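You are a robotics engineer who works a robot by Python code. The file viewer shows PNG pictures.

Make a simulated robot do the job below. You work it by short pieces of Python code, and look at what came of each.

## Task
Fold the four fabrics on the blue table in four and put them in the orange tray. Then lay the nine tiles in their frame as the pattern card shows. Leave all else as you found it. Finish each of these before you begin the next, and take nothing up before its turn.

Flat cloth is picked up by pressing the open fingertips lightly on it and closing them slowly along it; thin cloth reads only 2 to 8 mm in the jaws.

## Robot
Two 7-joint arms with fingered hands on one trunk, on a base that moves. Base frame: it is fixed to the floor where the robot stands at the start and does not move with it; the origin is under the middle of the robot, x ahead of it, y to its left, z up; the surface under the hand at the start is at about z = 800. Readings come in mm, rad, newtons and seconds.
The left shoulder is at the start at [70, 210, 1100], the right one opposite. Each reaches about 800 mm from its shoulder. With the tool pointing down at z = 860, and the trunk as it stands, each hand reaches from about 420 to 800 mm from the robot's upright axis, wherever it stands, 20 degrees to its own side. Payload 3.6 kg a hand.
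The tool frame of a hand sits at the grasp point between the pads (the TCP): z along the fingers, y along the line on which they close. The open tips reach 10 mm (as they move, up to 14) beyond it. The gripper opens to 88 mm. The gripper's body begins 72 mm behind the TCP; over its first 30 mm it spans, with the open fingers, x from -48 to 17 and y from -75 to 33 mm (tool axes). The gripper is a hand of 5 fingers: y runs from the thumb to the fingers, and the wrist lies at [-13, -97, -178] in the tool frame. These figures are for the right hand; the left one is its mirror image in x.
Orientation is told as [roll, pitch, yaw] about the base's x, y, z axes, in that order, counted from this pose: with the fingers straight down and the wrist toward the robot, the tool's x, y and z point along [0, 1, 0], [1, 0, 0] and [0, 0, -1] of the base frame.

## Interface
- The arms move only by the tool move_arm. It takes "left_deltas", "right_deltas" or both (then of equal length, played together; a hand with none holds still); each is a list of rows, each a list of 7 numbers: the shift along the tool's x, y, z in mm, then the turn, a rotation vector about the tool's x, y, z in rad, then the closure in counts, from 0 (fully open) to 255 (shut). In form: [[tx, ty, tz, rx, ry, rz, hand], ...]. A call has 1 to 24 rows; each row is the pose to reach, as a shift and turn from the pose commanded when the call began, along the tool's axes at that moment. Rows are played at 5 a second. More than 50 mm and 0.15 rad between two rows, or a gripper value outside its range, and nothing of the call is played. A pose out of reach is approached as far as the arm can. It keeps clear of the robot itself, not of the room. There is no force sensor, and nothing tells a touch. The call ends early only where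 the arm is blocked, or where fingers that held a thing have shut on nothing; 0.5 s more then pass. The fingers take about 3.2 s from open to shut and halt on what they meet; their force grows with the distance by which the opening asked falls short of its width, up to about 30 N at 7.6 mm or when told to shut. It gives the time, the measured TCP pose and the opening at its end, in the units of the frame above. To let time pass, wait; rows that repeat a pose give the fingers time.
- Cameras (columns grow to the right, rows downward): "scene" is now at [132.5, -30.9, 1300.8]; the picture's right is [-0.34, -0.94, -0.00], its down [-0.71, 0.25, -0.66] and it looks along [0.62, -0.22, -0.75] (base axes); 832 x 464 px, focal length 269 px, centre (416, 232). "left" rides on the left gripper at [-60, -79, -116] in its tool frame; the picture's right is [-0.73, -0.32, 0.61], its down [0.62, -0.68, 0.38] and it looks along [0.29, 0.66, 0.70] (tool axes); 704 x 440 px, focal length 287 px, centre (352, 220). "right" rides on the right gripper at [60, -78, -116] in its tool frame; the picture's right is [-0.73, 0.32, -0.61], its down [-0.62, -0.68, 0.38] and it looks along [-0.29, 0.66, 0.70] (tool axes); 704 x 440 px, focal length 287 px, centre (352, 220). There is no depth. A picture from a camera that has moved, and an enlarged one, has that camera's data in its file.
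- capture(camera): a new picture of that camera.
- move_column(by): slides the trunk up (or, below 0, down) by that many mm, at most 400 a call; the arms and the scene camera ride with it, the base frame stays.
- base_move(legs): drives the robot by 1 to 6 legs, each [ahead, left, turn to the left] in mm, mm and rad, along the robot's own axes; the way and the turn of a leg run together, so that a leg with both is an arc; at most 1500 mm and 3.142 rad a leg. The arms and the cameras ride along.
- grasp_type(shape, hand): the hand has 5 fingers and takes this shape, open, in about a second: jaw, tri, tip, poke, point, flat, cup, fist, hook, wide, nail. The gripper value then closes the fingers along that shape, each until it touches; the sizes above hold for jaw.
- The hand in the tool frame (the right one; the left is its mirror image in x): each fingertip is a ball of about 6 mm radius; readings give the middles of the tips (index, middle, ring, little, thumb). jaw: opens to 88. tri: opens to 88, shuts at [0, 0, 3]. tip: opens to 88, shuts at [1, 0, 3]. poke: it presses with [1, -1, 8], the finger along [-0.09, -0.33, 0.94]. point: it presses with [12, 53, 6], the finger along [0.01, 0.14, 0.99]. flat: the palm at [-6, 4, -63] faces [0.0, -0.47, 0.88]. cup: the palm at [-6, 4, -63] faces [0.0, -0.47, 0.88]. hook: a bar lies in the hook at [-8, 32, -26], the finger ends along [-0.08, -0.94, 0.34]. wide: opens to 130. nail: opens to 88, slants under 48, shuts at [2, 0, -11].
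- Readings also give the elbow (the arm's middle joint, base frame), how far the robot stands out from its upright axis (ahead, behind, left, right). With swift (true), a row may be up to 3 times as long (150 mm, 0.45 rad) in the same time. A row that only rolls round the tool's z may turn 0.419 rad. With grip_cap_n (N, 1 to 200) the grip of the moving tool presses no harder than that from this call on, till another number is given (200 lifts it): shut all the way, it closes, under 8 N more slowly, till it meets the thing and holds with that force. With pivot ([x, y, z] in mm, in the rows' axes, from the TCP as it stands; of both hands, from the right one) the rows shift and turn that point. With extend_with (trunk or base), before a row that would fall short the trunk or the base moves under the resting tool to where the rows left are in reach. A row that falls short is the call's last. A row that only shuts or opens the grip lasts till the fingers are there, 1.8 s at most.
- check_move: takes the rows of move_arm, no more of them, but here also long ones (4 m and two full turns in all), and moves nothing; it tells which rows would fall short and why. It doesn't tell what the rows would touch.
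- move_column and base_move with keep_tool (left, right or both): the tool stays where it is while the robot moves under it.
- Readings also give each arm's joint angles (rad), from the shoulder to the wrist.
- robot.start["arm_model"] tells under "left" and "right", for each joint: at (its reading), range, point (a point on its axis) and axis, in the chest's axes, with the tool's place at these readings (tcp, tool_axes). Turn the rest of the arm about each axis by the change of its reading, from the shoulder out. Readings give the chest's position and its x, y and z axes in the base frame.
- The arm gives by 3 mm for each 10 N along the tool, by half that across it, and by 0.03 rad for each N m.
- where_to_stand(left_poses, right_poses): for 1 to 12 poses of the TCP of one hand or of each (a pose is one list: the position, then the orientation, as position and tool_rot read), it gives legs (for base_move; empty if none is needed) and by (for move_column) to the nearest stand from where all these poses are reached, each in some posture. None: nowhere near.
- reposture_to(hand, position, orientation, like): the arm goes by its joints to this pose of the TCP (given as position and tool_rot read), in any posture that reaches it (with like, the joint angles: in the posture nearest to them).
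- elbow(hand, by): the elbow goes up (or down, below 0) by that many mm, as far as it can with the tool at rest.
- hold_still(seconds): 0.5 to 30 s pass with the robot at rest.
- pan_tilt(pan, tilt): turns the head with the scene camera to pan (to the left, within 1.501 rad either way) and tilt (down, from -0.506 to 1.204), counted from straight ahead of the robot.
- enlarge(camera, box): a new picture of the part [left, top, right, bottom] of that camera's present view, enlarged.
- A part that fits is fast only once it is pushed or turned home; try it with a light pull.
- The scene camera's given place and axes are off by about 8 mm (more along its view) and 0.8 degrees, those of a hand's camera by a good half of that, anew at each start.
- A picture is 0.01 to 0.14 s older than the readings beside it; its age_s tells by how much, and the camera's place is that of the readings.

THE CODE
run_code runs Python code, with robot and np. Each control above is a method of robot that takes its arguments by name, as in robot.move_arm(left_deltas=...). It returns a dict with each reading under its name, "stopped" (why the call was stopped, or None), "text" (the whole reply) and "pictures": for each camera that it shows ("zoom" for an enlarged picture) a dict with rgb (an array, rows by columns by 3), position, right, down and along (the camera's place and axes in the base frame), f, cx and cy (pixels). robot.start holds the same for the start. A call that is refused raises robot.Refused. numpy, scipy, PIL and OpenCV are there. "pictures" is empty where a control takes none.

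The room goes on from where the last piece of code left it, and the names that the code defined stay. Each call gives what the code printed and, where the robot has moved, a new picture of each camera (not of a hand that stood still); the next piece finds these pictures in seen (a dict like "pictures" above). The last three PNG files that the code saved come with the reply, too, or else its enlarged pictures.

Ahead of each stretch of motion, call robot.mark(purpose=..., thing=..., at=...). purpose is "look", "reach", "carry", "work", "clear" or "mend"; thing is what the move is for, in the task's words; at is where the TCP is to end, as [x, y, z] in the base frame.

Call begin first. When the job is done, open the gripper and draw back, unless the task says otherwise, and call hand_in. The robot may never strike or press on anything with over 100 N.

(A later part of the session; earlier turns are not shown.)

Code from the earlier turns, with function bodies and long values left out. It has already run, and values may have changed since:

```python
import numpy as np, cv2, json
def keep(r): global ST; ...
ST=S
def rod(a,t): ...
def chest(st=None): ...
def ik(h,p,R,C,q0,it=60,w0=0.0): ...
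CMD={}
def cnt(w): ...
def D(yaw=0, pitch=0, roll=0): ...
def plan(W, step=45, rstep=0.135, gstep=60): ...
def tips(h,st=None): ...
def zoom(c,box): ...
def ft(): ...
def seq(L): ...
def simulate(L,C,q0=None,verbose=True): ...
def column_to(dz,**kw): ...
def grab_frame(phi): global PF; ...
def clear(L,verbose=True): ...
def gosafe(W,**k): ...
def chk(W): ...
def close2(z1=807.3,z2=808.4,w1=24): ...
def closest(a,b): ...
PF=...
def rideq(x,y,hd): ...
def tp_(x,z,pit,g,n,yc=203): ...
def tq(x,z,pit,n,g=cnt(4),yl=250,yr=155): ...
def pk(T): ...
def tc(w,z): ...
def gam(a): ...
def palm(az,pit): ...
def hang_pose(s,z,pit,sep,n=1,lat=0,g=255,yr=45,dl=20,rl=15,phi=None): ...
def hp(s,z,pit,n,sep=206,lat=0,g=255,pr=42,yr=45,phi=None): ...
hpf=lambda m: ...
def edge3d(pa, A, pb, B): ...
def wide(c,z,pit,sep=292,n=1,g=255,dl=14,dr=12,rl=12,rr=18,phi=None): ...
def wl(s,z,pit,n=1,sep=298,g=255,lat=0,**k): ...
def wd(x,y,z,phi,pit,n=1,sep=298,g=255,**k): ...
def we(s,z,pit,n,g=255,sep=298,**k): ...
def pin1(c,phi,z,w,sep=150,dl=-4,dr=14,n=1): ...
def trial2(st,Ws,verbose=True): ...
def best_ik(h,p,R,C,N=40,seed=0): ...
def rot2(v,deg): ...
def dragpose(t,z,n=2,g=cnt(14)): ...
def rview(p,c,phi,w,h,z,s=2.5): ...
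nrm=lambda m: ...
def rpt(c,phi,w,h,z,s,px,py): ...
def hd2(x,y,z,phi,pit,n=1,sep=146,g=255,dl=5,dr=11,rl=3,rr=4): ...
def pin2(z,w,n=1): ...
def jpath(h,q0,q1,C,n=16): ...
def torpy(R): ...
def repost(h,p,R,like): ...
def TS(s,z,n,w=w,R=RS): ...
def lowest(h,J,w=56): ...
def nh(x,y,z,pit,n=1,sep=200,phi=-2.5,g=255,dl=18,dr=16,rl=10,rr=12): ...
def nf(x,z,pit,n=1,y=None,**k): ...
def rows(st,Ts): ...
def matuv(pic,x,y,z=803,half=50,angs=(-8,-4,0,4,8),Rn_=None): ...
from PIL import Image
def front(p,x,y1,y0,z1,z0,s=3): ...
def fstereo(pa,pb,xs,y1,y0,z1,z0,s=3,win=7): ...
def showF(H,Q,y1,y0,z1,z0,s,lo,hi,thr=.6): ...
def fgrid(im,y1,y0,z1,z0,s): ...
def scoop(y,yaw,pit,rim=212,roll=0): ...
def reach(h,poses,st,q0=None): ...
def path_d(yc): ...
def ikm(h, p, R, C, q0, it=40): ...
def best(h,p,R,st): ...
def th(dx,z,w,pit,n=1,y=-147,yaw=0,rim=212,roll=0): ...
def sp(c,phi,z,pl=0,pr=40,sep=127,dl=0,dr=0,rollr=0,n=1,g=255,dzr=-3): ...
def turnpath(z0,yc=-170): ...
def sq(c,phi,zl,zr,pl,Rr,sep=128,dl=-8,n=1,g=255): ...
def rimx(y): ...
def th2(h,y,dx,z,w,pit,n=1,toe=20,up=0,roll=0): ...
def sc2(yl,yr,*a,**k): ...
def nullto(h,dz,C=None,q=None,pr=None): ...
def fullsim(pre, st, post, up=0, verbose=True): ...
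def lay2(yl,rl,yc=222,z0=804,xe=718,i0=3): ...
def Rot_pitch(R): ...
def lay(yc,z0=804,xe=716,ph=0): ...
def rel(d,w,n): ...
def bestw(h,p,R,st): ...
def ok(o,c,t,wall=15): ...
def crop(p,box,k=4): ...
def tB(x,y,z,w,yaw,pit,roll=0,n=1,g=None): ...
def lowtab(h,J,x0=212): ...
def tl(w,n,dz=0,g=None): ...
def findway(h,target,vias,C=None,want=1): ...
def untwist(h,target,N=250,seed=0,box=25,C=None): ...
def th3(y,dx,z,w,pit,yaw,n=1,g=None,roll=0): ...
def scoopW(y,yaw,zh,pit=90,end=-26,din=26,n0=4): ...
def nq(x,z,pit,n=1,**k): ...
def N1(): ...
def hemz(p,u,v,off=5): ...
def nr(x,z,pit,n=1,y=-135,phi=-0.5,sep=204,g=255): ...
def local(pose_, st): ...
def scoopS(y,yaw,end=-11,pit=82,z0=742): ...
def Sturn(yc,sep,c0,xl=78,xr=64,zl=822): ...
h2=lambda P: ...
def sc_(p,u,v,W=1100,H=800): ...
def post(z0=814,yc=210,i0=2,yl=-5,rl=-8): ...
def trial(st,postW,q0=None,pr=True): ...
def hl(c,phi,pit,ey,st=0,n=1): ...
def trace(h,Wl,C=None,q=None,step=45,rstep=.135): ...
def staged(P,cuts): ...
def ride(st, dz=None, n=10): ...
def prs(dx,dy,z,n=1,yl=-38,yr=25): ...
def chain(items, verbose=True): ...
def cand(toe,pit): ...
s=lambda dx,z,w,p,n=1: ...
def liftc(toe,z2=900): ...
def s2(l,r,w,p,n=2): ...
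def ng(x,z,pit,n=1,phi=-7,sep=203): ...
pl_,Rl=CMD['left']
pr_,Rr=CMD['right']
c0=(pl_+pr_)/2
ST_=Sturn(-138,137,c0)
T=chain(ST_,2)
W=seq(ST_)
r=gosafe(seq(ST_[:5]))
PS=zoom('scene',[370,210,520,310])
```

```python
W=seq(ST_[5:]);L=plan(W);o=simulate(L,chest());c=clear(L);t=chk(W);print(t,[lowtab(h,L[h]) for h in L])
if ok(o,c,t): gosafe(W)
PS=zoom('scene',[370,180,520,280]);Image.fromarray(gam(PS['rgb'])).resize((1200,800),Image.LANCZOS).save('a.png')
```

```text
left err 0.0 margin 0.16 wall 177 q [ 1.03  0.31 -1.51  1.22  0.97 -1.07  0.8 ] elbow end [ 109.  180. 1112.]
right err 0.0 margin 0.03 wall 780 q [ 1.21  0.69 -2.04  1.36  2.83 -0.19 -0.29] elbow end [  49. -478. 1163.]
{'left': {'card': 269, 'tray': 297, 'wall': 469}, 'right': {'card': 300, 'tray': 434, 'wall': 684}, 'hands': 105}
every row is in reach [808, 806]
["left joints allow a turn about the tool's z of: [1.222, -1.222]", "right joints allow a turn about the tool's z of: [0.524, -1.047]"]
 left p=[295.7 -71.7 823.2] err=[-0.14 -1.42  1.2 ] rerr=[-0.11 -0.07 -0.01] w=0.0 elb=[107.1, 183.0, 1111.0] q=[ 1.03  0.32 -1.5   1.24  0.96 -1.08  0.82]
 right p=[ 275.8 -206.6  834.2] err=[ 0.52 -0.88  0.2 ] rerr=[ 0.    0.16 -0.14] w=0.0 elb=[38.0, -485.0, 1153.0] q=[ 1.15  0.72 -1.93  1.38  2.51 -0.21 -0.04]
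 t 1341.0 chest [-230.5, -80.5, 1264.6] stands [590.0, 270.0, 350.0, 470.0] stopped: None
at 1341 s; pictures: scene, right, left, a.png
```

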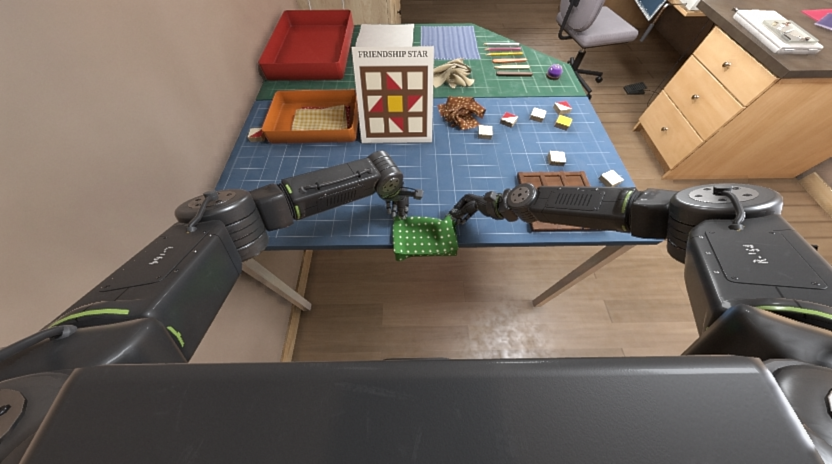

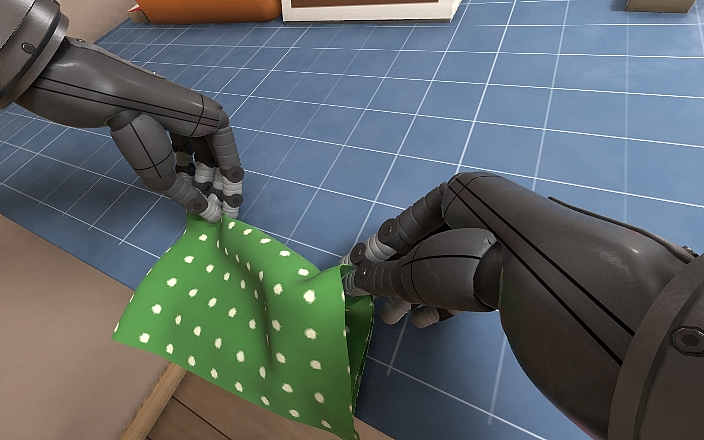

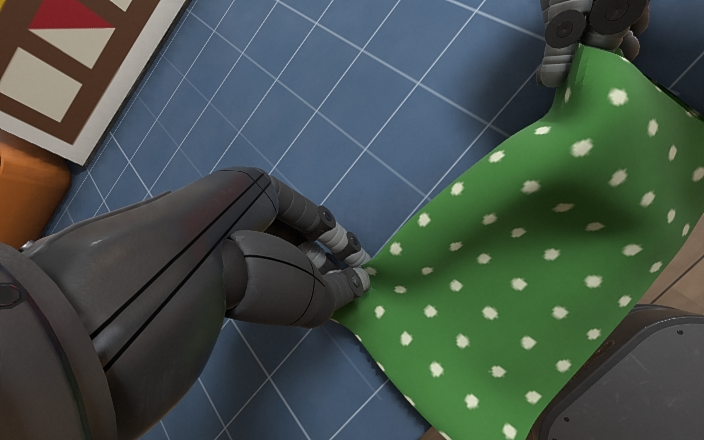

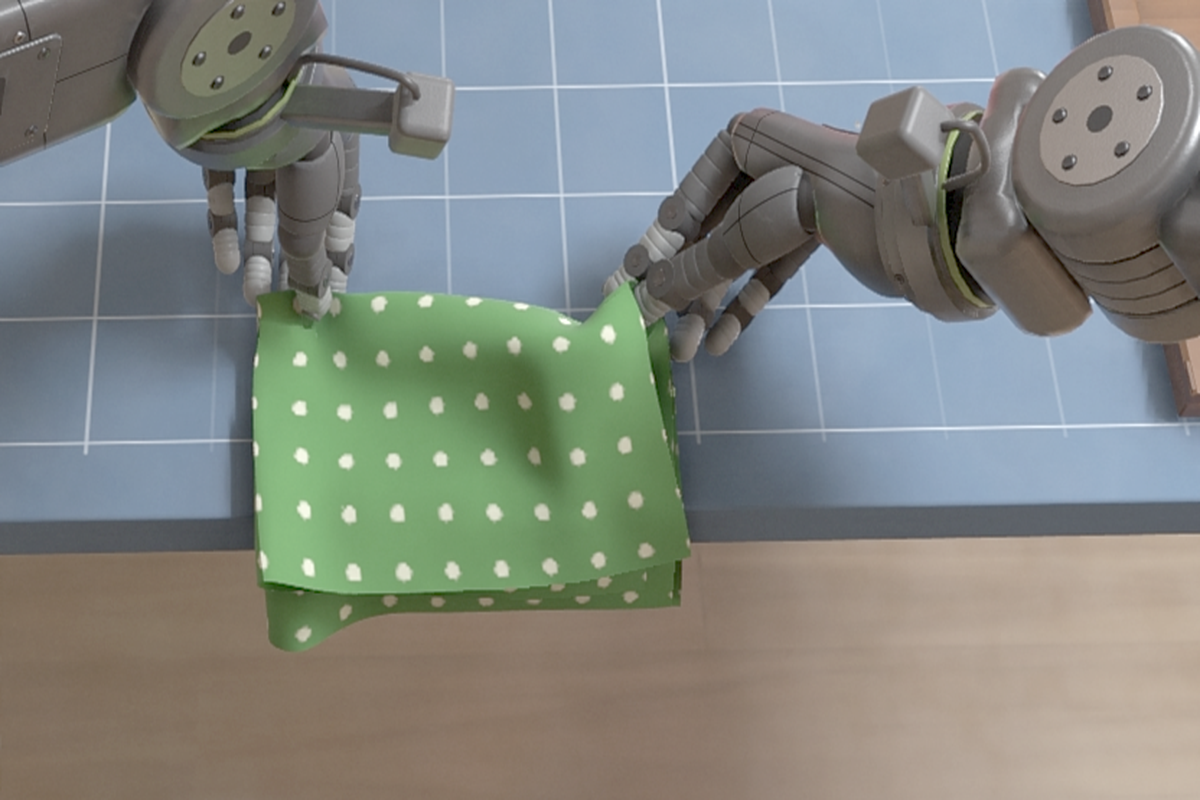

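```python
pl_,Rl=CMD['left'];pr_,Rr=CMD['right'];hl_=(pl_,Rl,255)
Pp=[{'left':hl_,'right':(pr_+[3,0,5],Rr,cnt(24),5)},{'left':hl_,'right':(pr_+[0,-42,14],Rr,cnt(28),4)},
    {'left':(pl_+[4,0,3],Rl,cnt(40),7),'right':(pr_+[-30,-70,40],D(8,-5,42),cnt(44),7)},
    {'left':(pl_+[0,0,50],D(-10,-10,-4),cnt(50),3),'right':(pr_+[-65,-85,52],D(12,10,32),cnt(50),3)}]
W=seq(Pp);L=plan(W);o=simulate(L,chest());c=clear(L);t=chk(W);print(t,[lowtab(h,L[h]) for h in L])
robot.mark(purpose='clear',thing='green fabric',at=[296,-72,872])
if ok(o,c,t): gosafe(W)
PS=zoom('scene',[370,180,520,280]);Image.fromarray(gam(PS['rgb'])).resize((1200,800),Image.LANCZOS).save('a.png')
```

```text
left err 0.0 margin 0.28 wall 211 q [ 1.05  0.45 -1.5   1.56  0.69 -1.13  1.16] elbow end [ 105.  221. 1121.]
right err 0.0 margin 0.35 wall 780 q [ 1.15  1.16 -1.93  1.86  2.21  0.08 -0.35] elbow end [ -57. -569. 1195.]
{'left': {'card': 257, 'tray': 292, 'wall': 472}, 'right': {'card': 292, 'tray': 425, 'wall': 683}, 'hands': 104}
every row is in reach [804, 806]
["left joints allow a turn about the tool's z of: [1.745, -1.571]", "right joints allow a turn about the tool's z of: [0.349, 0.0]"]
 left p=[296.1 -70.6 872.4] err=[ 0.26 -0.32  0.4 ] rerr=[ 0.11 -0.24  0.3 ] w=48.8 elb=[102.0, 222.0, 1122.0] q=[ 1.04  0.45 -1.49  1.57  0.7  -1.13  1.16]
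 right p=[ 210.5 -290.9  886.3] err=[ 0.22 -0.18  0.3 ] rerr=[0.22 0.22 0.03] w=48.6 elb=[-54.0, -569.0, 1201.0] q=[ 1.21  1.15 -2.    1.87  2.1   0.1  -0.22]
 t 1346.2 chest [-231.1, -80.8, 1264.8] stands [590.0, 270.0, 380.0, 550.0] stopped: None
at 1346 s; pictures: scene, right, left, a.png
```

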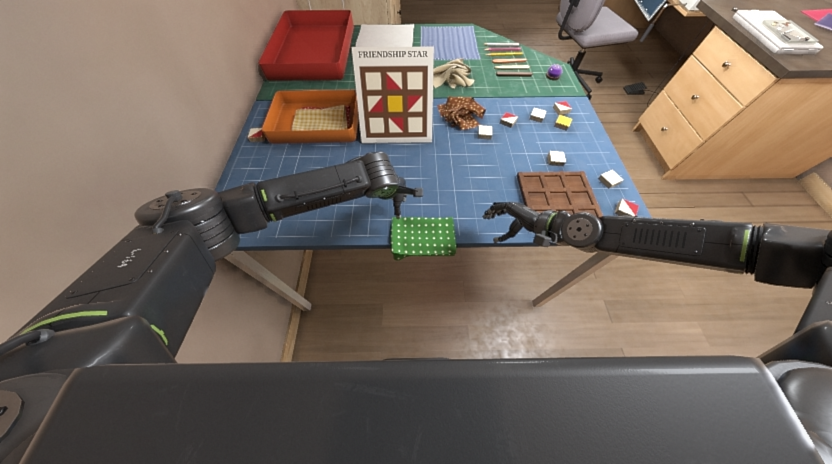

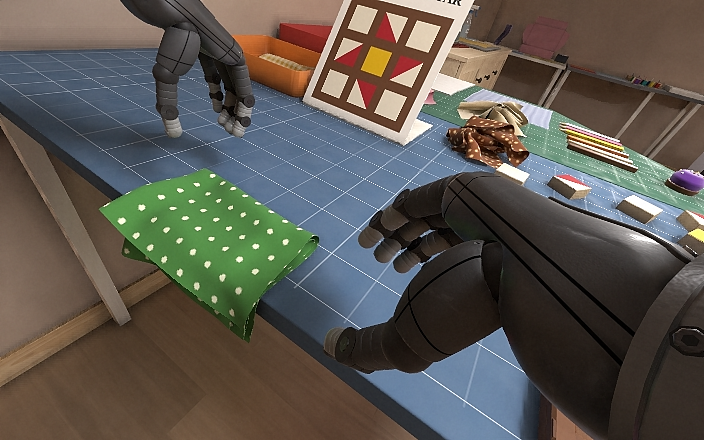

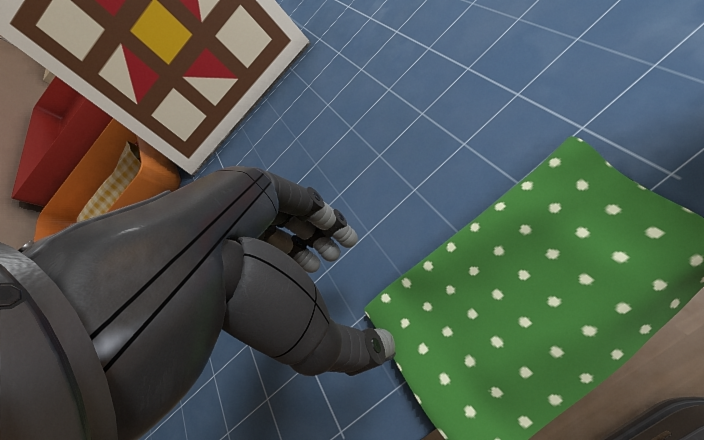

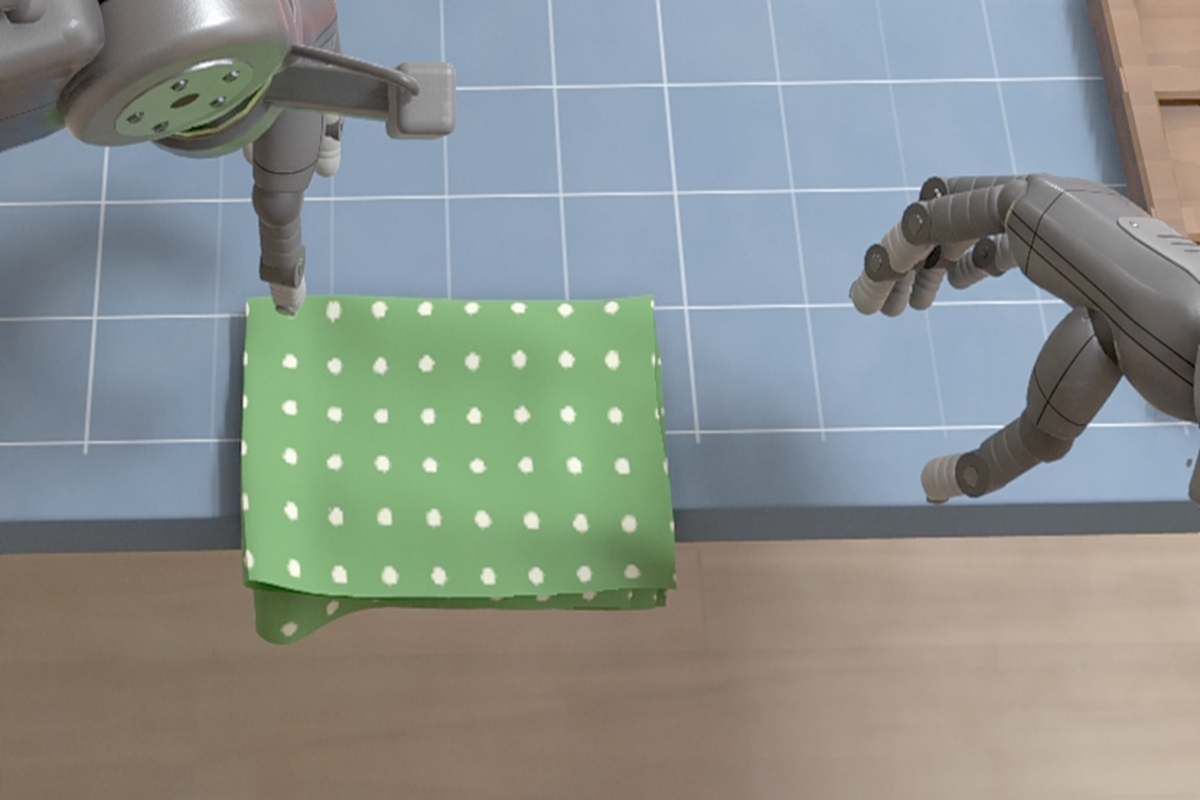

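```python
yl,yr=-78,-192
S0=sc2(yl,yr,-72,738,74,85,up=108);g=cnt(60)
Wa=[{'left':([245,-52,900],D(-45,15,-20),g),'right':([185,-275,892],D(14,32,22),g)},
    {'left':([185,-56,903],D(-45,55,-20),g),'right':([165,-240,892],D(16,60,10),g)},S0]
W=seq(Wa);L=plan(W);o=simulate(L,chest());c=clear(L);t=chk(W);print(t,[lowtab(h,L[h],150) for h in L])
for h in L: print(h,trace(h,W[h])[:,4:6].round(2).T)
robot.mark(purpose='reach',thing='green fabric, all four layers',at=[145,-135,780])
if ok(o,c,t) and all(o[h]['q'][5]>0 for h in o) and gosafe(W):
    if ST['right_joint angles'][5]>1.25: r=keep(robot.elbow(hand='right',by=-50));print(r['right_joint angles'])
    column_to(55);print(tips('left')[4],tips('right')[4])
    PL=zoom('left',[320,170,600,345]);PR=zoom('right',[125,185,405,360])
    Image.fromarray(np.vstack([fgrid(gam(front(p,195,-20,-260,830,720,4)),-20,-260,830,720,4) for p in (PL,PR)])).save('c.png')
```

```text
left err 0.0 margin 0.26 wall 94 q [-0.11  0.33 -0.92  1.42  0.62  1.16 -0.54] elbow end [-165.  205.  967.]
right err 0.0 margin 0.03 wall 694 q [ 0.1   0.61 -1.27  1.49  0.97  1.38 -0.62] elbow end [-148. -447. 1000.]
{'left': {'card': 287, 'tray': 309, 'wall': 313}, 'right': {'card': 387, 'tray': 525, 'wall': 650}, 'hands': 45}
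every row is in reach [837, 842]
left [[ 0.68  0.68  0.71  0.77  0.88  1.12  0.93  0.81  0.74  0.7   0.67  0.64  0.7   0.73  0.73  0.72  0.69  0.66  0.62]
 [-1.01 -0.88 -0.73 -0.58 -0.4  -0.19 -0.11 -0.03  0.08  0.22  0.36  0.52  0.54  0.6   0.68  0.78  0.9   1.02  1.16]]
right [[2.05 2.   1.94 1.88 1.81 1.75 1.68 1.61 1.54 1.37 1.19 0.97]
 [0.24 0.37 0.5  0.62 0.8  0.97 1.13 1.27 1.38 1.38 1.38 1.38]]
["left joints allow a turn about the tool's z of: [4.538, -3.142]", "right joints allow a turn about the tool's z of: [2.967, -4.712]"]
 left p=[146.1 -78.4 889.2] err=[-0.14 -0.1   0.1 ] rerr=[-0.08  0.08  0.02] w=75.1 elb=[-158.0, 209.0, 968.0] q=[-0.08  0.35 -0.97  1.43  0.68  1.18 -0.57]
 right p=[ 140.3 -191.3  889.6] err=[-0.31  0.48  0.5 ] rerr=[ 0.32 -0.1  -0.  ] w=72.9 elb=[-139.0, -451.0, 1003.0] q=[ 0.14  0.62 -1.34  1.5   1.02  1.41 -0.65]
 t 1350.6 chest [-233.3, -79.9, 1264.5] stands [400.0, 270.0, 370.0, 440.0] stopped: None
[-0.272, 0.372, -0.623, 1.497, 0.412, 1.103, -0.278]
chest [-233.9, -79.7, 1155.1] None
[145.43 -76.83 736.93] [ 138.15 -191.93  738.93]
at 1354 s; pictures: scene, right, left, c.png
```

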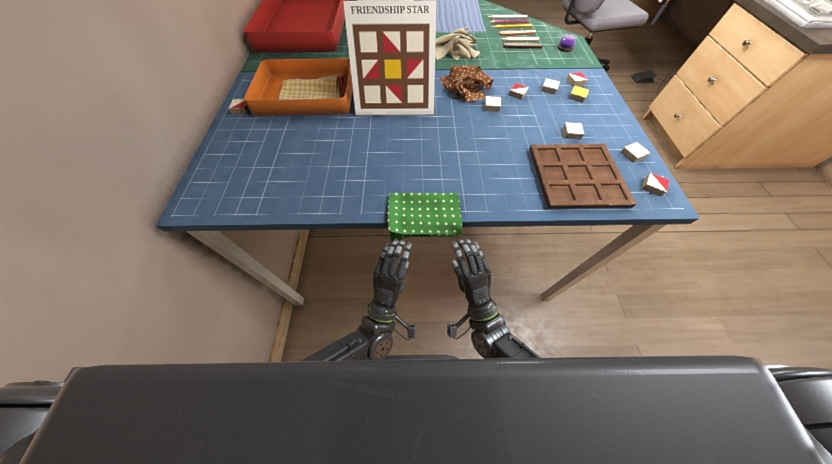

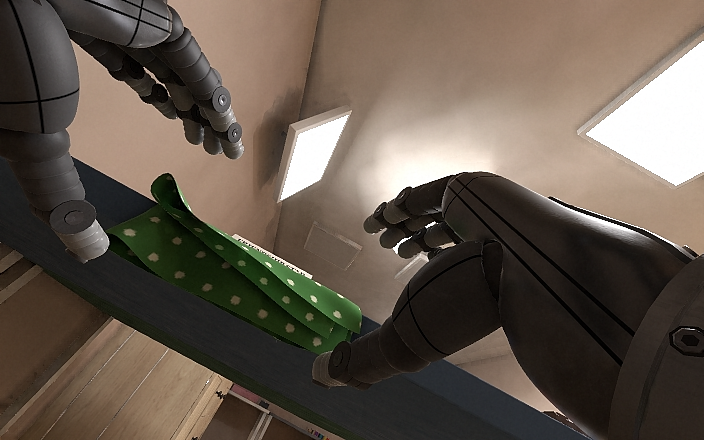

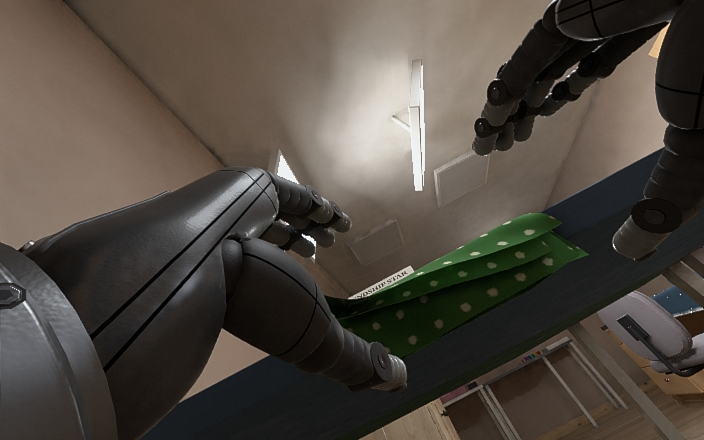

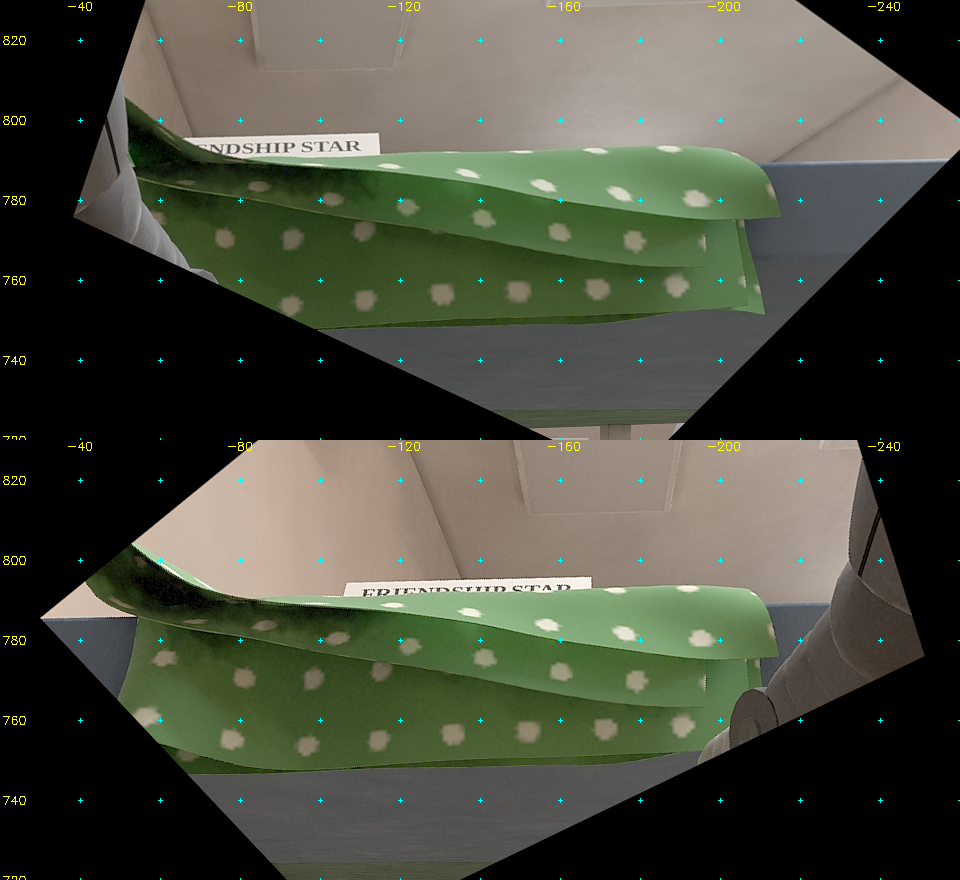

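```python
yl,yr=-78,-183
s=lambda dx,z,w,p,n=2:sc2(yl,yr,dx,z,w,p,n)
S=[s(-30,729,86,86),s(14,729,86,86,3),s(13,748,74,83),s(6,763,62,81),s(-6,768,56,80),s(-10,780,46,80),s(-11,793,34,78),s(-12,800,18,76,3),s(-12,804,0,74,5)]
W=seq(S);L=plan(W);o=simulate(L,chest());c=clear(L);t=chk(W);print(t)
if ok(o,c,t): gosafe(W,grip_cap_n=18)
PS=zoom('scene',[365,175,495,248]);Image.fromarray(gam(PS['rgb'])).resize((1248,696),Image.LANCZOS).save('a.png')
PR=zoom('right',[100,140,420,380]);Image.fromarray(gam(PR['rgb'])).resize((1100,800),Image.LANCZOS).save('b.png')
```

```text
left err 0.0 margin 0.24 wall 218 q [-0.08  0.38 -0.83  1.67  0.88  0.76 -0.71] elbow end [-152.  222.  861.]
right err 0.0 margin 0.31 wall 682 q [-0.25  0.36 -0.53  1.72  0.52  0.65 -0.35] elbow end [-228. -384.  866.]
{'left': {'card': 363, 'tray': 399, 'wall': 432}, 'right': {'card': 365, 'tray': 464, 'wall': 638}, 'hands': 35}
every row is in reach
["left joints allow a turn about the tool's z of: [3.84, -1.571]", "right joints allow a turn about the tool's z of: [1.047, -3.665]"]
 left p=[204.4 -77.4 810.1] err=[-0.01  0.12 -0.49] rerr=[-0.08 -0.08  0.1 ] w=3.4 elb=[-153.0, 222.0, 862.0] q=[-0.08  0.38 -0.83  1.67  0.87  0.77 -0.7 ]
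 right p=[ 200.3 -183.6  809.1] err=[ 1.15 -0.24 -1.49] rerr=[-0.09  0.16  0.22] w=0.0 elb=[-228.0, -383.0, 865.0] q=[-0.25  0.35 -0.52  1.71  0.5   0.65 -0.34]
 t 1359.9 chest [-233.6, -79.6, 1155.0] stands [460.0, 270.0, 380.0, 380.0] stopped: None
at 1360 s; pictures: scene, right, left, a.png, b.png
```

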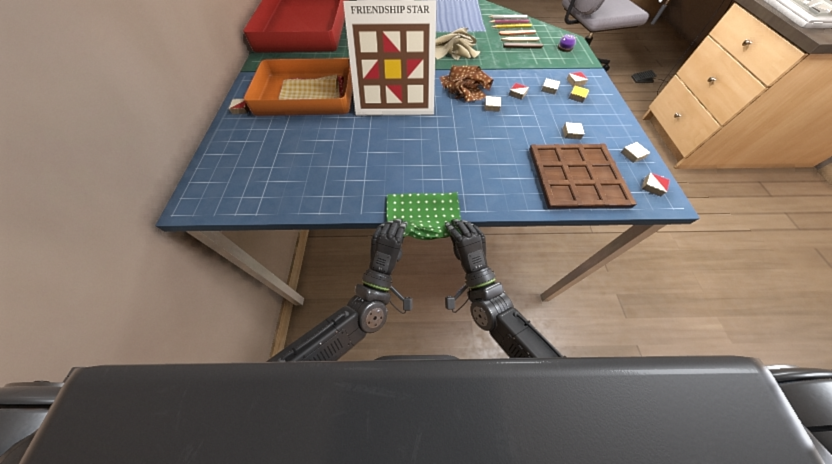

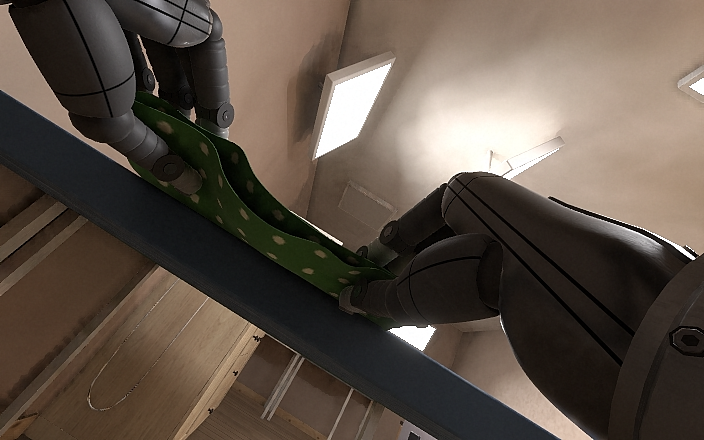

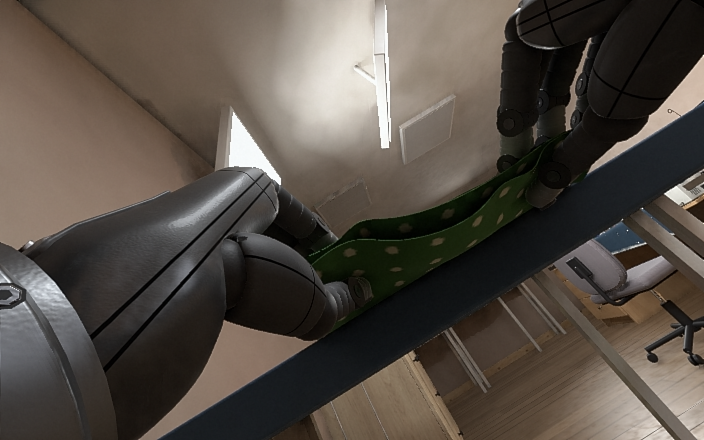

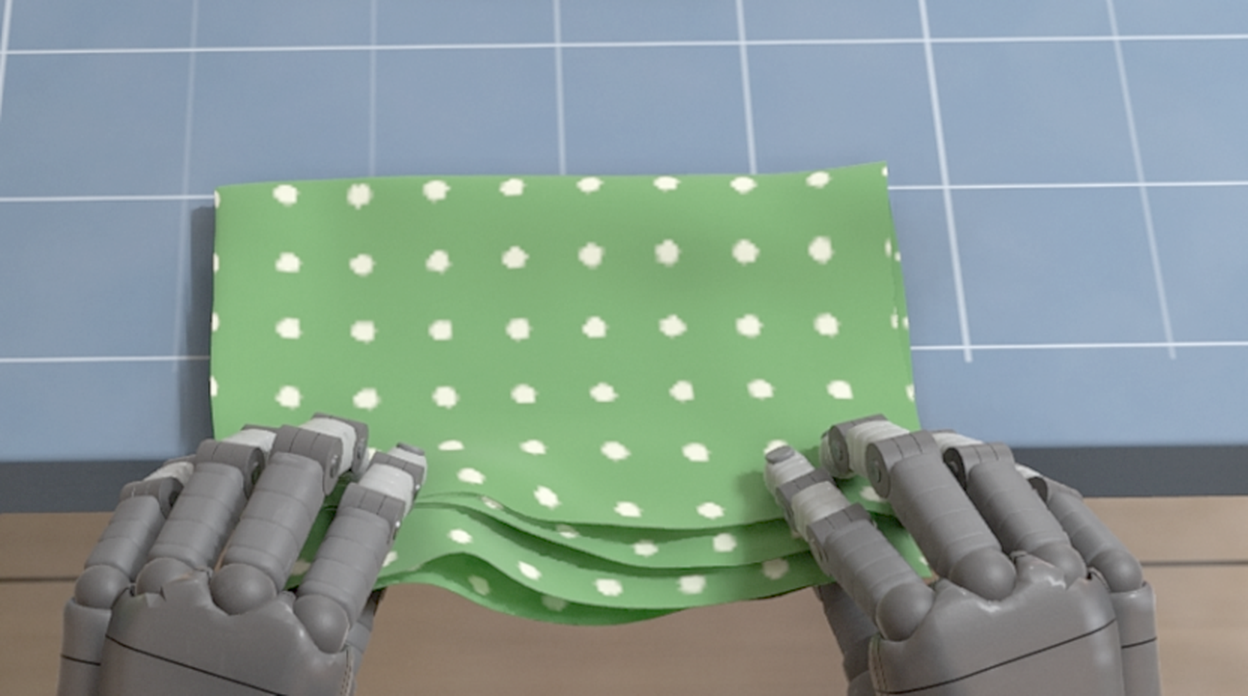

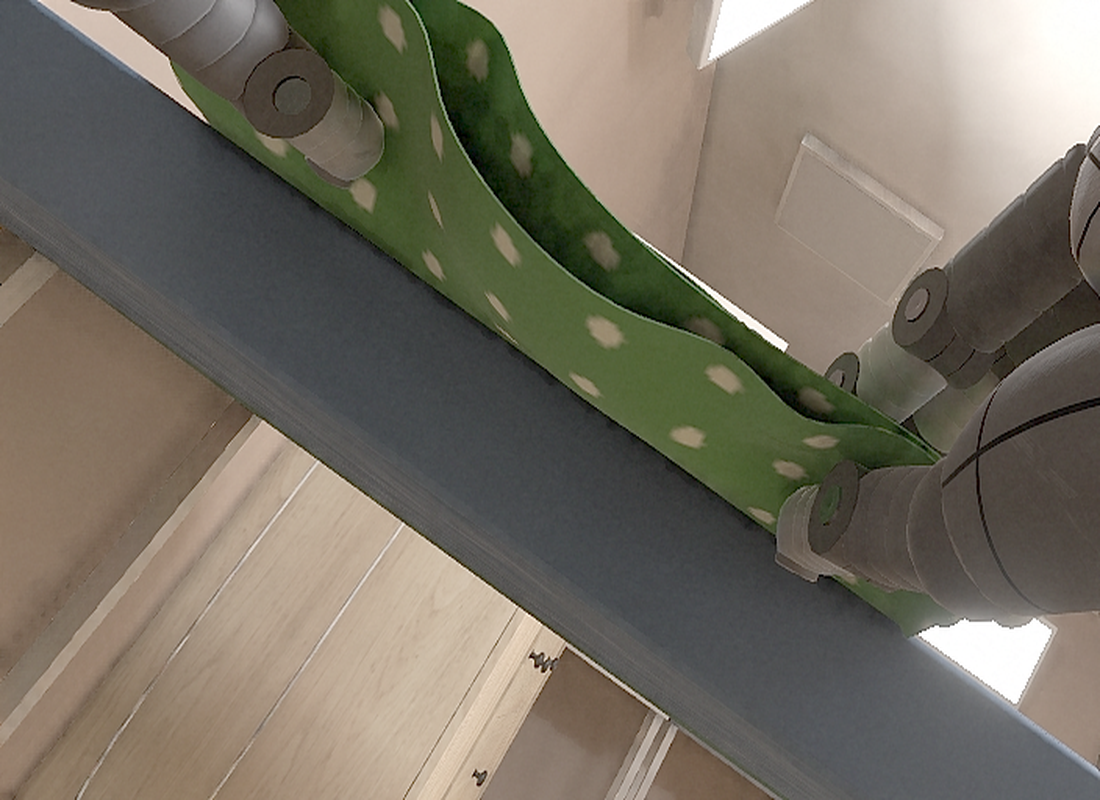

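```python
c0=grab_frame(-2);print(c0)
def liftv(ey,dy=0,er=0):
    out=[]
    for d,p,f,st in(([8,0,18],-3,.3,2),([25,0,45],-9,.8,4),([58,0,98],-20,1,5),([88,4,155],-28,.25,5)):
        a=hl(c0+d+np.array([0,dy*f,0]),-2,p,ey*f,st);a['right']=(a['right'][0],rod([0,0,1],np.radians(er*f))@a['right'][1],255,2);out.append(a)
    return out
for ey in(0,-8,-16,-24,-32):
    T=chain(liftv(ey),0);print(ey,[(h,T[h][:,4].round(1).tolist(),T[h][:,5].round(2).tolist()) for h in T])
```

```text
[ 201.78 -130.44  810.59]
0 [('left', [0.9, 1.0, 1.0, 1.2, 1.2, 0.7, 0.4, 0.2], [0.7, 0.63, 0.5, 0.34, -0.29, -0.47, -0.62, -0.81]), ('right', [0.5, 0.5, 0.6, 0.6, 0.6, 0.6, 0.4, 0.3], [0.58, 0.5, 0.36, 0.21, -0.1, -0.42, -0.66, -0.88])]
-8 [('left', [0.9, 1.0, 1.0, 1.1, 1.2, 0.8, 0.5, 0.2], [0.69, 0.62, 0.48, 0.33, -0.29, -0.61, -0.72, -0.83]), ('right', [0.5, 0.5, 0.6, 0.6, 0.6, 0.6, 0.4, 0.3], [0.58, 0.5, 0.36, 0.21, -0.1, -0.42, -0.66, -0.88])]
-16 [('left', [0.9, 0.9, 1.0, 1.1, 1.2, 0.9, 0.6, 0.3], [0.69, 0.61, 0.48, 0.34, -0.14, -0.56, -0.72, -0.87]), ('right', [0.5, 0.5, 0.6, 0.6, 0.6, 0.6, 0.4, 0.3], [0.58, 0.5, 0.36, 0.21, -0.1, -0.42, -0.66, -0.88])]
-24 [('left', [0.9, 0.9, 1.0, 1.0, 1.2, 1.1, 0.8, 0.5, 0.3], [0.68, 0.61, 0.48, 0.38, 0.07, -0.37, -0.55, -0.7, -0.83]), ('right', [0.5, 0.5, 0.6, 0.6, 0.6, 0.6, 0.5, 0.4, 0.3], [0.58, 0.5, 0.36, 0.21, -0.1, -0.42, -0.58, -0.73, -0.87])]
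-32 [('left', [0.9, 0.9, 0.9, 0.9, 0.9, 1.0, 1.1, 0.9, 0.7, 0.5, 0.3], [0.68, 0.61, 0.53, 0.47, 0.43, 0.22, 0.04, -0.32, -0.52, -0.66, -0.79]), ('right', [0.5, 0.5, 0.6, 0.6, 0.6, 0.6, 0.6, 0.5, 0.4, 0.4, 0.3], [0.58, 0.5, 0.41, 0.32, 0.21, -0.1, -0.42, -0.54, -0.66, -0.77, -0.87])]
at 1360 s; pictures: none, as the robot has not moved
```

```python
def fine(h,Wl,C=None,q=None): return trace(h,Wl,C,q,step=6,rstep=.015)
for ey in(0,-8,-16,-24,-32,-40):
    T=fine('left',[a['left'] for a in liftv(ey)]);i=np.abs(T[:,5]).argmin();print('L',ey,T[-1,:7].round(2),T[-1,7:].round(),'at min',T[i,4:6].round(2),T[:,4].max().round(2))
for er in(-8,0,8,16):
    T=fine('right',[a['right'] for a in liftv(0,0,er)]);i=np.abs(T[:,5]).argmin();print('R',er,T[-1,:7].round(2),T[-1,7:].round(),'at min',T[i,4:6].round(2))
```

```text
L 0 [-0.03 -0.37 -0.14  2.19  0.19 -0.81 -0.35] [-141.   12.  870.] at min [1.26 0.04] 1.26
L -8 [-0.02 -0.37 -0.12  2.19  0.26 -0.84 -0.4 ] [-137.   13.  870.] at min [1.23 0.03] 1.23
L -16 [-0.01 -0.35 -0.11  2.18  0.31 -0.86 -0.42] [-133.   19.  868.] at min [ 1.2  -0.04] 1.2
L -24 [ 0.04 -0.14 -0.19  2.18  0.29 -0.82 -0.19] [-117.   77.  853.] at min [1.16 0.01] 1.16
L -32 [ 0.09  0.06 -0.29  2.17  0.27 -0.77  0.04] [-98. 135. 852.] at min [ 1.09 -0.02] 1.09
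L -40 [ 0.16  0.23 -0.39  2.16  0.25 -0.72  0.24] [-77. 184. 862.] at min [0.9 0. ] 0.9
R -8 [-0.02 -0.37 -0.02  2.23  0.29 -0.87 -0.44] [-147. -181.  869.] at min [ 0.58 -0.02]
R 0 [-0.   -0.24 -0.07  2.23  0.3  -0.86 -0.32] [-144. -218.  858.] at min [ 0.62 -0.02]
R 8 [ 0.02 -0.08 -0.13  2.22  0.3  -0.83 -0.15] [-138. -267.  851.] at min [0.65 0.02]
R 16 [ 0.06  0.09 -0.2   2.22  0.29 -0.79  0.03] [-131. -317.  852.] at min [ 0.68 -0.  ]
at 1360 s; pictures: none, as the robot has not moved
```

```python
Pl=liftv(-34,0,12)
W=seq(Pl);L=plan(W);o=simulate(L,chest());c=clear(L);t=chk(W);print(t,[lowtab(h,L[h],216) for h in L])
robot.mark(purpose='carry',thing='green fabric',at=[716,212,850])
if ok(o,c,t) and gosafe(seq(Pl[:3])) and ST['left_joint angles'][5]<0 and ST['right_joint angles'][5]<0:
    gosafe(seq(Pl[3:]));column_to(90)
```

```text
left err 0.0 margin 0.34 wall 106 q [ 0.09  0.05 -0.28  2.17  0.29 -0.78  0.01] elbow end [-98. 133. 852.]
right err 0.0 margin 0.29 wall 693 q [ 0.04 -0.02 -0.15  2.22  0.31 -0.82 -0.1 ] elbow end [-136. -283.  850.]
{'left': {'card': 340, 'tray': 355, 'wall': 340}, 'right': {'card': 346, 'tray': 431, 'wall': 647}, 'hands': 63}
every row is in reach [804, 817]
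["left joints allow a turn about the tool's z of: [4.538, 0.0]", "right joints allow a turn about the tool's z of: [0.349, -4.712]"]
 left p=[262.7 -75.6 908. ] err=[ 0.25 -0.58 -0.33] rerr=[ 0.22 -0.19 -0.11] w=0.4 elb=[-18.0, 328.0, 966.0] q=[ 0.52  0.82 -1.02  1.93  1.    0.1  -0.02]
 right p=[ 258.4 -186.   907.2] err=[ 1.29 -0.14 -1.66] rerr=[0.08 0.15 0.24] w=0.0 elb=[-182.0, -393.0, 864.0] q=[-0.1   0.36 -0.28  2.11  0.66 -0.3  -0.2 ]
 t 1363.9 chest [-232.6, -79.3, 1155.0] stands [530.0, 270.0, 490.0, 380.0] stopped: None
at 1364 s; pictures: scene, right, left
```

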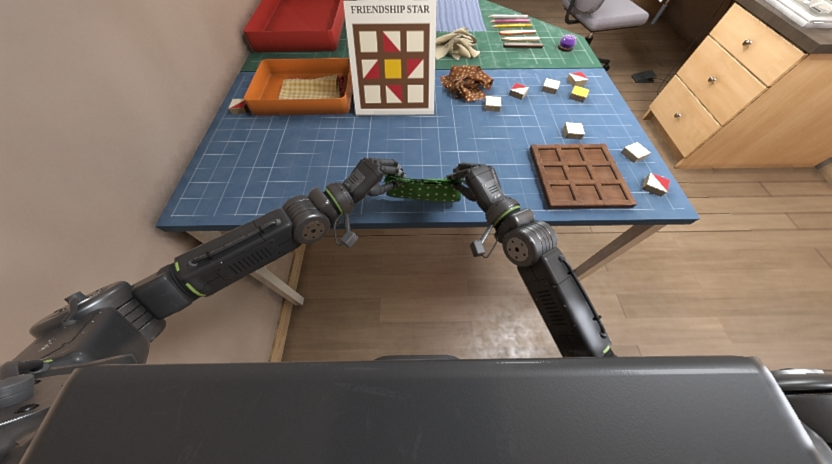

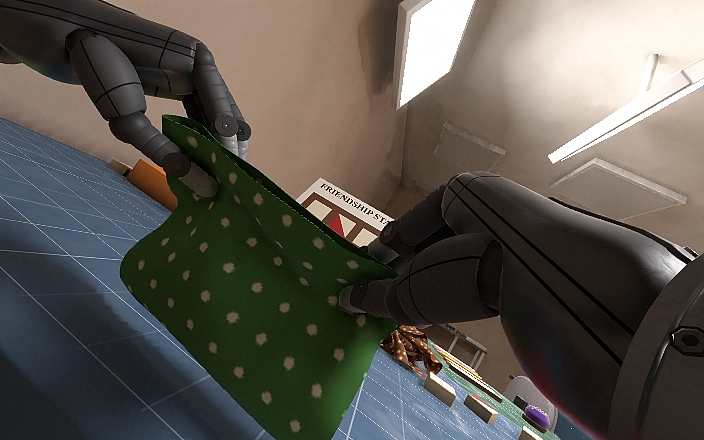

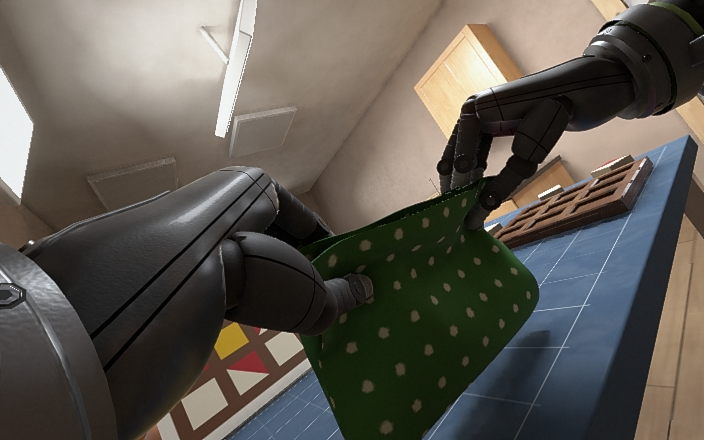

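```python
for dz in(-40,-80,-105): q,e=nullto('left',dz);print(q.round(2),e.round())
if nullto('left',-95)[0][5]<-.2:
    r=keep(robot.elbow(hand='left',by=-100));print(r['left_joint angles'],r['left_elbow'],r['stopped'])
    T=fine('left',[Pl[3]['left']]);print(T[-1].round(2))
    if r['left_joint angles'][5]<-.15 and T[-1,5]<0 and gosafe(seq(Pl[3:])):
        column_to(90)
        for h in PF: PF[h]=(PF[h][0]+[0,2.5*(1 if h=='left' else -1),0],PF[h][1])
        trial((28,50,6,90),post(826,212))
```

```text
[ 0.31  0.69 -0.73  1.93 -1.22  0.14  2.07] [-48. 304. 924.]
[ 0.14  0.48 -0.44  1.93 -1.56  0.41  2.24] [-82. 255. 883.]
[ 0.06  0.26 -0.24  1.93 -1.7   0.65  2.21] [-105.  198.  858.]
at 1364 s; pictures: none, as the robot has not moved
```

```python
C=chest();qa=np.array(ST['left_joint angles']);cc=(CMD['left'][0]+CMD['right'][0])/2;res=[]
for pe in(-24,-28,-32):
  for ye in(-10,-20,-30):
    b=hl(cc,-2,pe,ye,3)['left']
    for seed in([0.1,0.3,-0.4,2.1,0.3,-0.5,0.1],[0.3,0.55,-0.7,2.05,0.3,-0.3,0.4]):
        qb,e,pts=ik('left',b[0],b[1],C,seed,it=40);J=jpath('left',qa,qb,C,12);ds=[np.linalg.norm(j[0]-CMD['right'][0]) for j in J]
        res.append((round(max(np.linalg.norm(j[0]-b[0]) for j in J)),pe,ye,round(min(ds)),round(max(ds)),qb.round(2).tolist(),pts[3].round().tolist()))
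for r_ in sorted(res):
    if r_[5][5]<-.25: print(r_)
```

```text
(7, -28, -30, 103, 112, [0.3, 0.66, -0.69, 2.01, 0.83, -0.29, 0.05], [-48.0, 298.0, 919.0])
(8, -32, -30, 105, 112, [0.45, 0.76, -0.85, 2.03, 0.57, -0.3, 0.46], [-23.0, 318.0, 949.0])
(10, -32, -30, 101, 112, [0.3, 0.63, -0.64, 2.03, 0.84, -0.41, 0.06], [-47.0, 291.0, 915.0])
(25, -24, -20, 90, 112, [0.14, 0.54, -0.59, 2.07, 0.25, -0.31, 0.43], [-84.0, 268.0, 888.0])
(26, -32, -20, 89, 112, [0.21, 0.56, -0.62, 2.11, 0.32, -0.5, 0.47], [-66.0, 273.0, 897.0])
(26, -28, -20, 89, 112, [0.18, 0.55, -0.6, 2.09, 0.28, -0.41, 0.45], [-75.0, 270.0, 892.0])
(29, -24, -20, 85, 112, [0.08, 0.44, -0.49, 2.07, 0.49, -0.35, 0.1], [-100.0, 245.0, 874.0])
(31, -28, -20, 83, 112, [0.09, 0.43, -0.48, 2.09, 0.5, -0.46, 0.13], [-95.0, 241.0, 874.0])
(33, -32, -20, 81, 112, [0.11, 0.41, -0.46, 2.11, 0.5, -0.57, 0.15], [-89.0, 237.0, 873.0])
(49, -32, -10, 69, 112, [0.06, 0.34, -0.5, 2.16, 0.08, -0.63, 0.45], [-105.0, 214.0, 863.0])
(49, -28, -10, 69, 112, [0.03, 0.32, -0.49, 2.14, 0.05, -0.53, 0.42], [-116.0, 211.0, 860.0])
(49, -24, -10, 69, 112, [-0.01, 0.31, -0.48, 2.12, 0.02, -0.42, 0.4], [-125.0, 209.0, 858.0])
(56, -24, -10, 66, 112, [-0.06, 0.21, -0.39, 2.12, 0.22, -0.44, 0.12], [-141.0, 181.0, 851.0])
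(58, -28, -10, 64, 112, [-0.04, 0.2, -0.39, 2.14, 0.22, -0.55, 0.14], [-135.0, 177.0, 851.0])
(60, -32, -10, 62, 112, [-0.01, 0.18, -0.38, 2.16, 0.23, -0.66, 0.16], [-127.0, 173.0, 851.0])
at 1364 s; pictures: none, as the robot has not moved
```

```python
b=hl(cc,-2,-32,-30,3)['left'];done=False
try: repost('left',b[0],b[1],[0.3,0.63,-0.64,2.03,0.84,-0.41,0.06]);done=True
except robot.Refused as e: print(e)
if not done:
    T=fine('left',[b]);print(T[-1].round(2))
    if T[-1,5]<-.2: done=bool(gosafe({'left':[b[:3]+(4,)]}))
if done and ST['left_joint angles'][5]<-.15:
    T=fine('left',[Pl[3]['left']]);print(T[-1].round(2),np.abs(T[:,5]).min())
    if T[-1,5]<0 and gosafe(seq(Pl[3:])):
        column_to(90)
        for h in PF: PF[h]=(PF[h][0]+[0,2.5*(1 if h=='left' else -1),0],PF[h][1])
        trial((28,50,6,90),post(826,212))
```

```text
left [263. -76. 908.] [0.305, 0.653, -0.658, 2.032, 0.824, -0.393, 0.094] None
[  0.15   0.22  -0.4    2.17   0.19  -0.73   0.28 -79.08 181.22 860.92] 0.40987147260978407
["left joints allow a turn about the tool's z of: [1.047, -0.349]", "right joints allow a turn about the tool's z of: [0.175, -5.236]"]
 left p=[292.7 -71.7 964.8] err=[ 0.3  -0.68 -0.43] rerr=[ 0.17 -0.18  0.13] w=0.0 elb=[-80.0, 182.0, 862.0] q=[ 0.15  0.23 -0.39  2.18  0.19 -0.73  0.28]
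 right p=[ 288.8 -182.4  964.2] err=[ 1.64 -0.54 -1.76] rerr=[0.41 0.51 0.03] w=0.0 elb=[-132.0, -314.0, 852.0] q=[ 0.05  0.08 -0.21  2.22  0.27 -0.79  0.04]
 t 1366.6 chest [-232.5, -79.6, 1155.7] stands [550.0, 270.0, 330.0, 280.0] stopped: None
chest [-232.3, -79.5, 1189.2] None
[('left', 0, 0.39, 'wall', 2, 'elbz', 900, [0.6, 0.1, -0.2, 1.2, 0.5, -0.7, -0.1]), ('right', 0, 0.03, 'wall', 333, 'elbz', 889, [0.6, -0.1, -0.6, 1.1, -0.2, -0.6, 0.8])] {'left': {'card': 174, 'tray': 29, 'wall': 73}, 'right': {'card': 20, 'tray': 30, 'wall': 288}, 'hands': 23}
at 1368 s; pictures: scene, right, left
```

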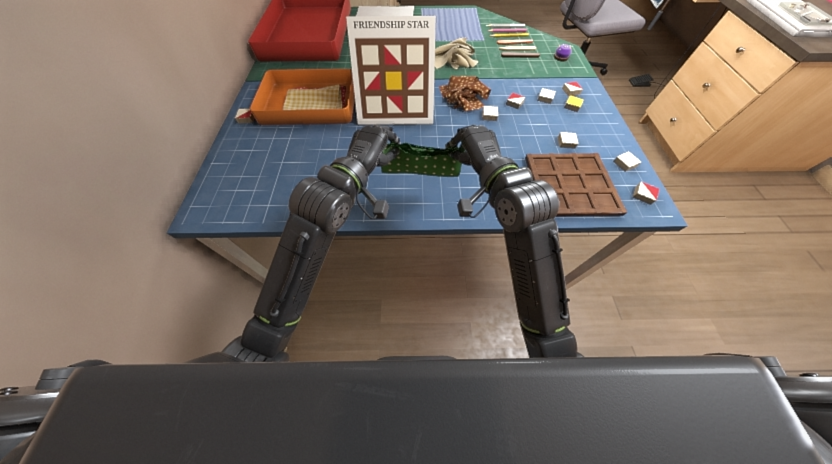

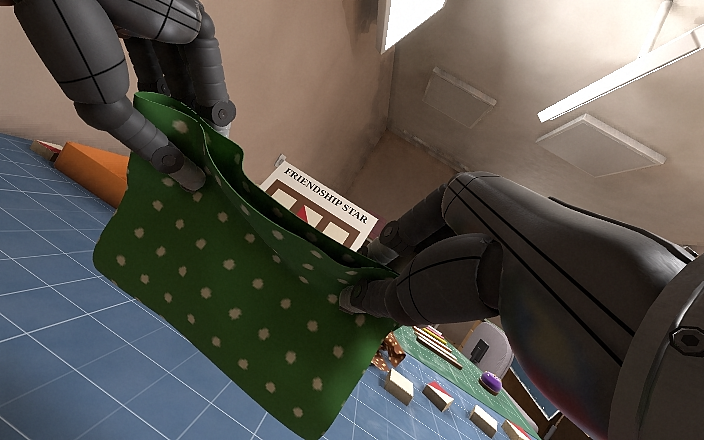

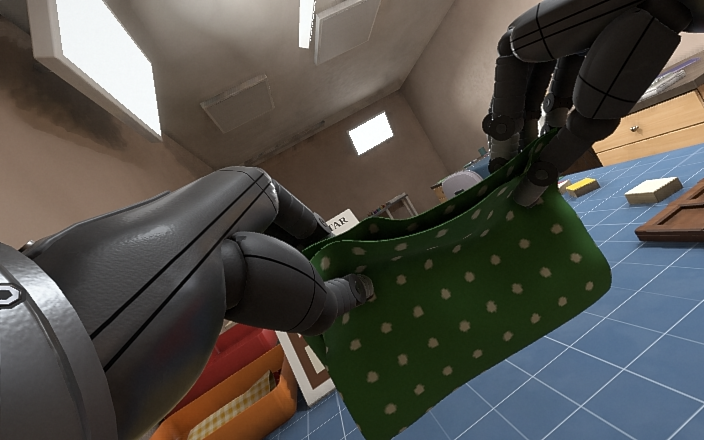

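```python
PF0=dict(PF)
for ey in(4,8):
  PF['left']=(PF0['left'][0],rod([0,0,1],np.radians(ey))@PF0['left'][1]);PF['right']=(PF0['right'][0],rod([0,0,1],np.radians(-2))@PF0['right'][1])
  for st in((28,50,6,90),(28,35,6,90)):
    for yc_ in(206,):
        print(ey,st,end=' ');trial(st,post(824,yc_))
```

```text
4 (28, 50, 6, 90) [('left', 0, 0.38, 'wall', 28, 'elbz', 898, [0.6, 0.2, -0.3, 1.2, 0.5, -0.6, -0.0]), ('right', 0, 0.03, 'wall', 333, 'elbz', 889, [0.6, -0.1, -0.5, 1.1, -0.3, -0.6, 0.8])] {'left': {'card': 171, 'tray': 28, 'wall': 92}, 'right': {'card': 19, 'tray': 29, 'wall': 289}, 'hands': 18}
4 (28, 35, 6, 90) [('left', 0, 0.38, 'wall', 30, 'elbz', 899, [0.6, 0.2, -0.3, 1.1, 0.5, -0.6, -0.0]), ('right', 0, 0.03, 'wall', 333, 'elbz', 889, [0.6, -0.2, -0.4, 1.0, -0.4, -0.6, 0.7])] {'left': {'card': 168, 'tray': 28, 'wall': 92}, 'right': {'card': 19, 'tray': 29, 'wall': 289}, 'hands': 18}
8 (28, 50, 6, 90) [('left', 0, 0.38, 'wall', 53, 'elbz', 897, [0.6, 0.3, -0.5, 1.2, 0.5, -0.6, 0.1]), ('right', 0, 0.03, 'wall', 333, 'elbz', 889, [0.6, -0.1, -0.5, 1.1, -0.3, -0.6, 0.8])] {'left': {'card': 166, 'tray': 28, 'wall': 105}, 'right': {'card': 19, 'tray': 29, 'wall': 289}, 'hands': 18}
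8 (28, 35, 6, 90) [('left', 0, 0.37, 'wall', 56, 'elbz', 898, [0.7, 0.3, -0.5, 1.1, 0.6, -0.6, 0.1]), ('right', 0, 0.03, 'wall', 333, 'elbz', 889, [0.6, -0.2, -0.4, 1.0, -0.4, -0.6, 0.7])] {'left': {'card': 166, 'tray': 28, 'wall': 105}, 'right': {'card': 19, 'tray': 29, 'wall': 289}, 'hands': 18}
at 1368 s; pictures: none, as the robot has not moved
```

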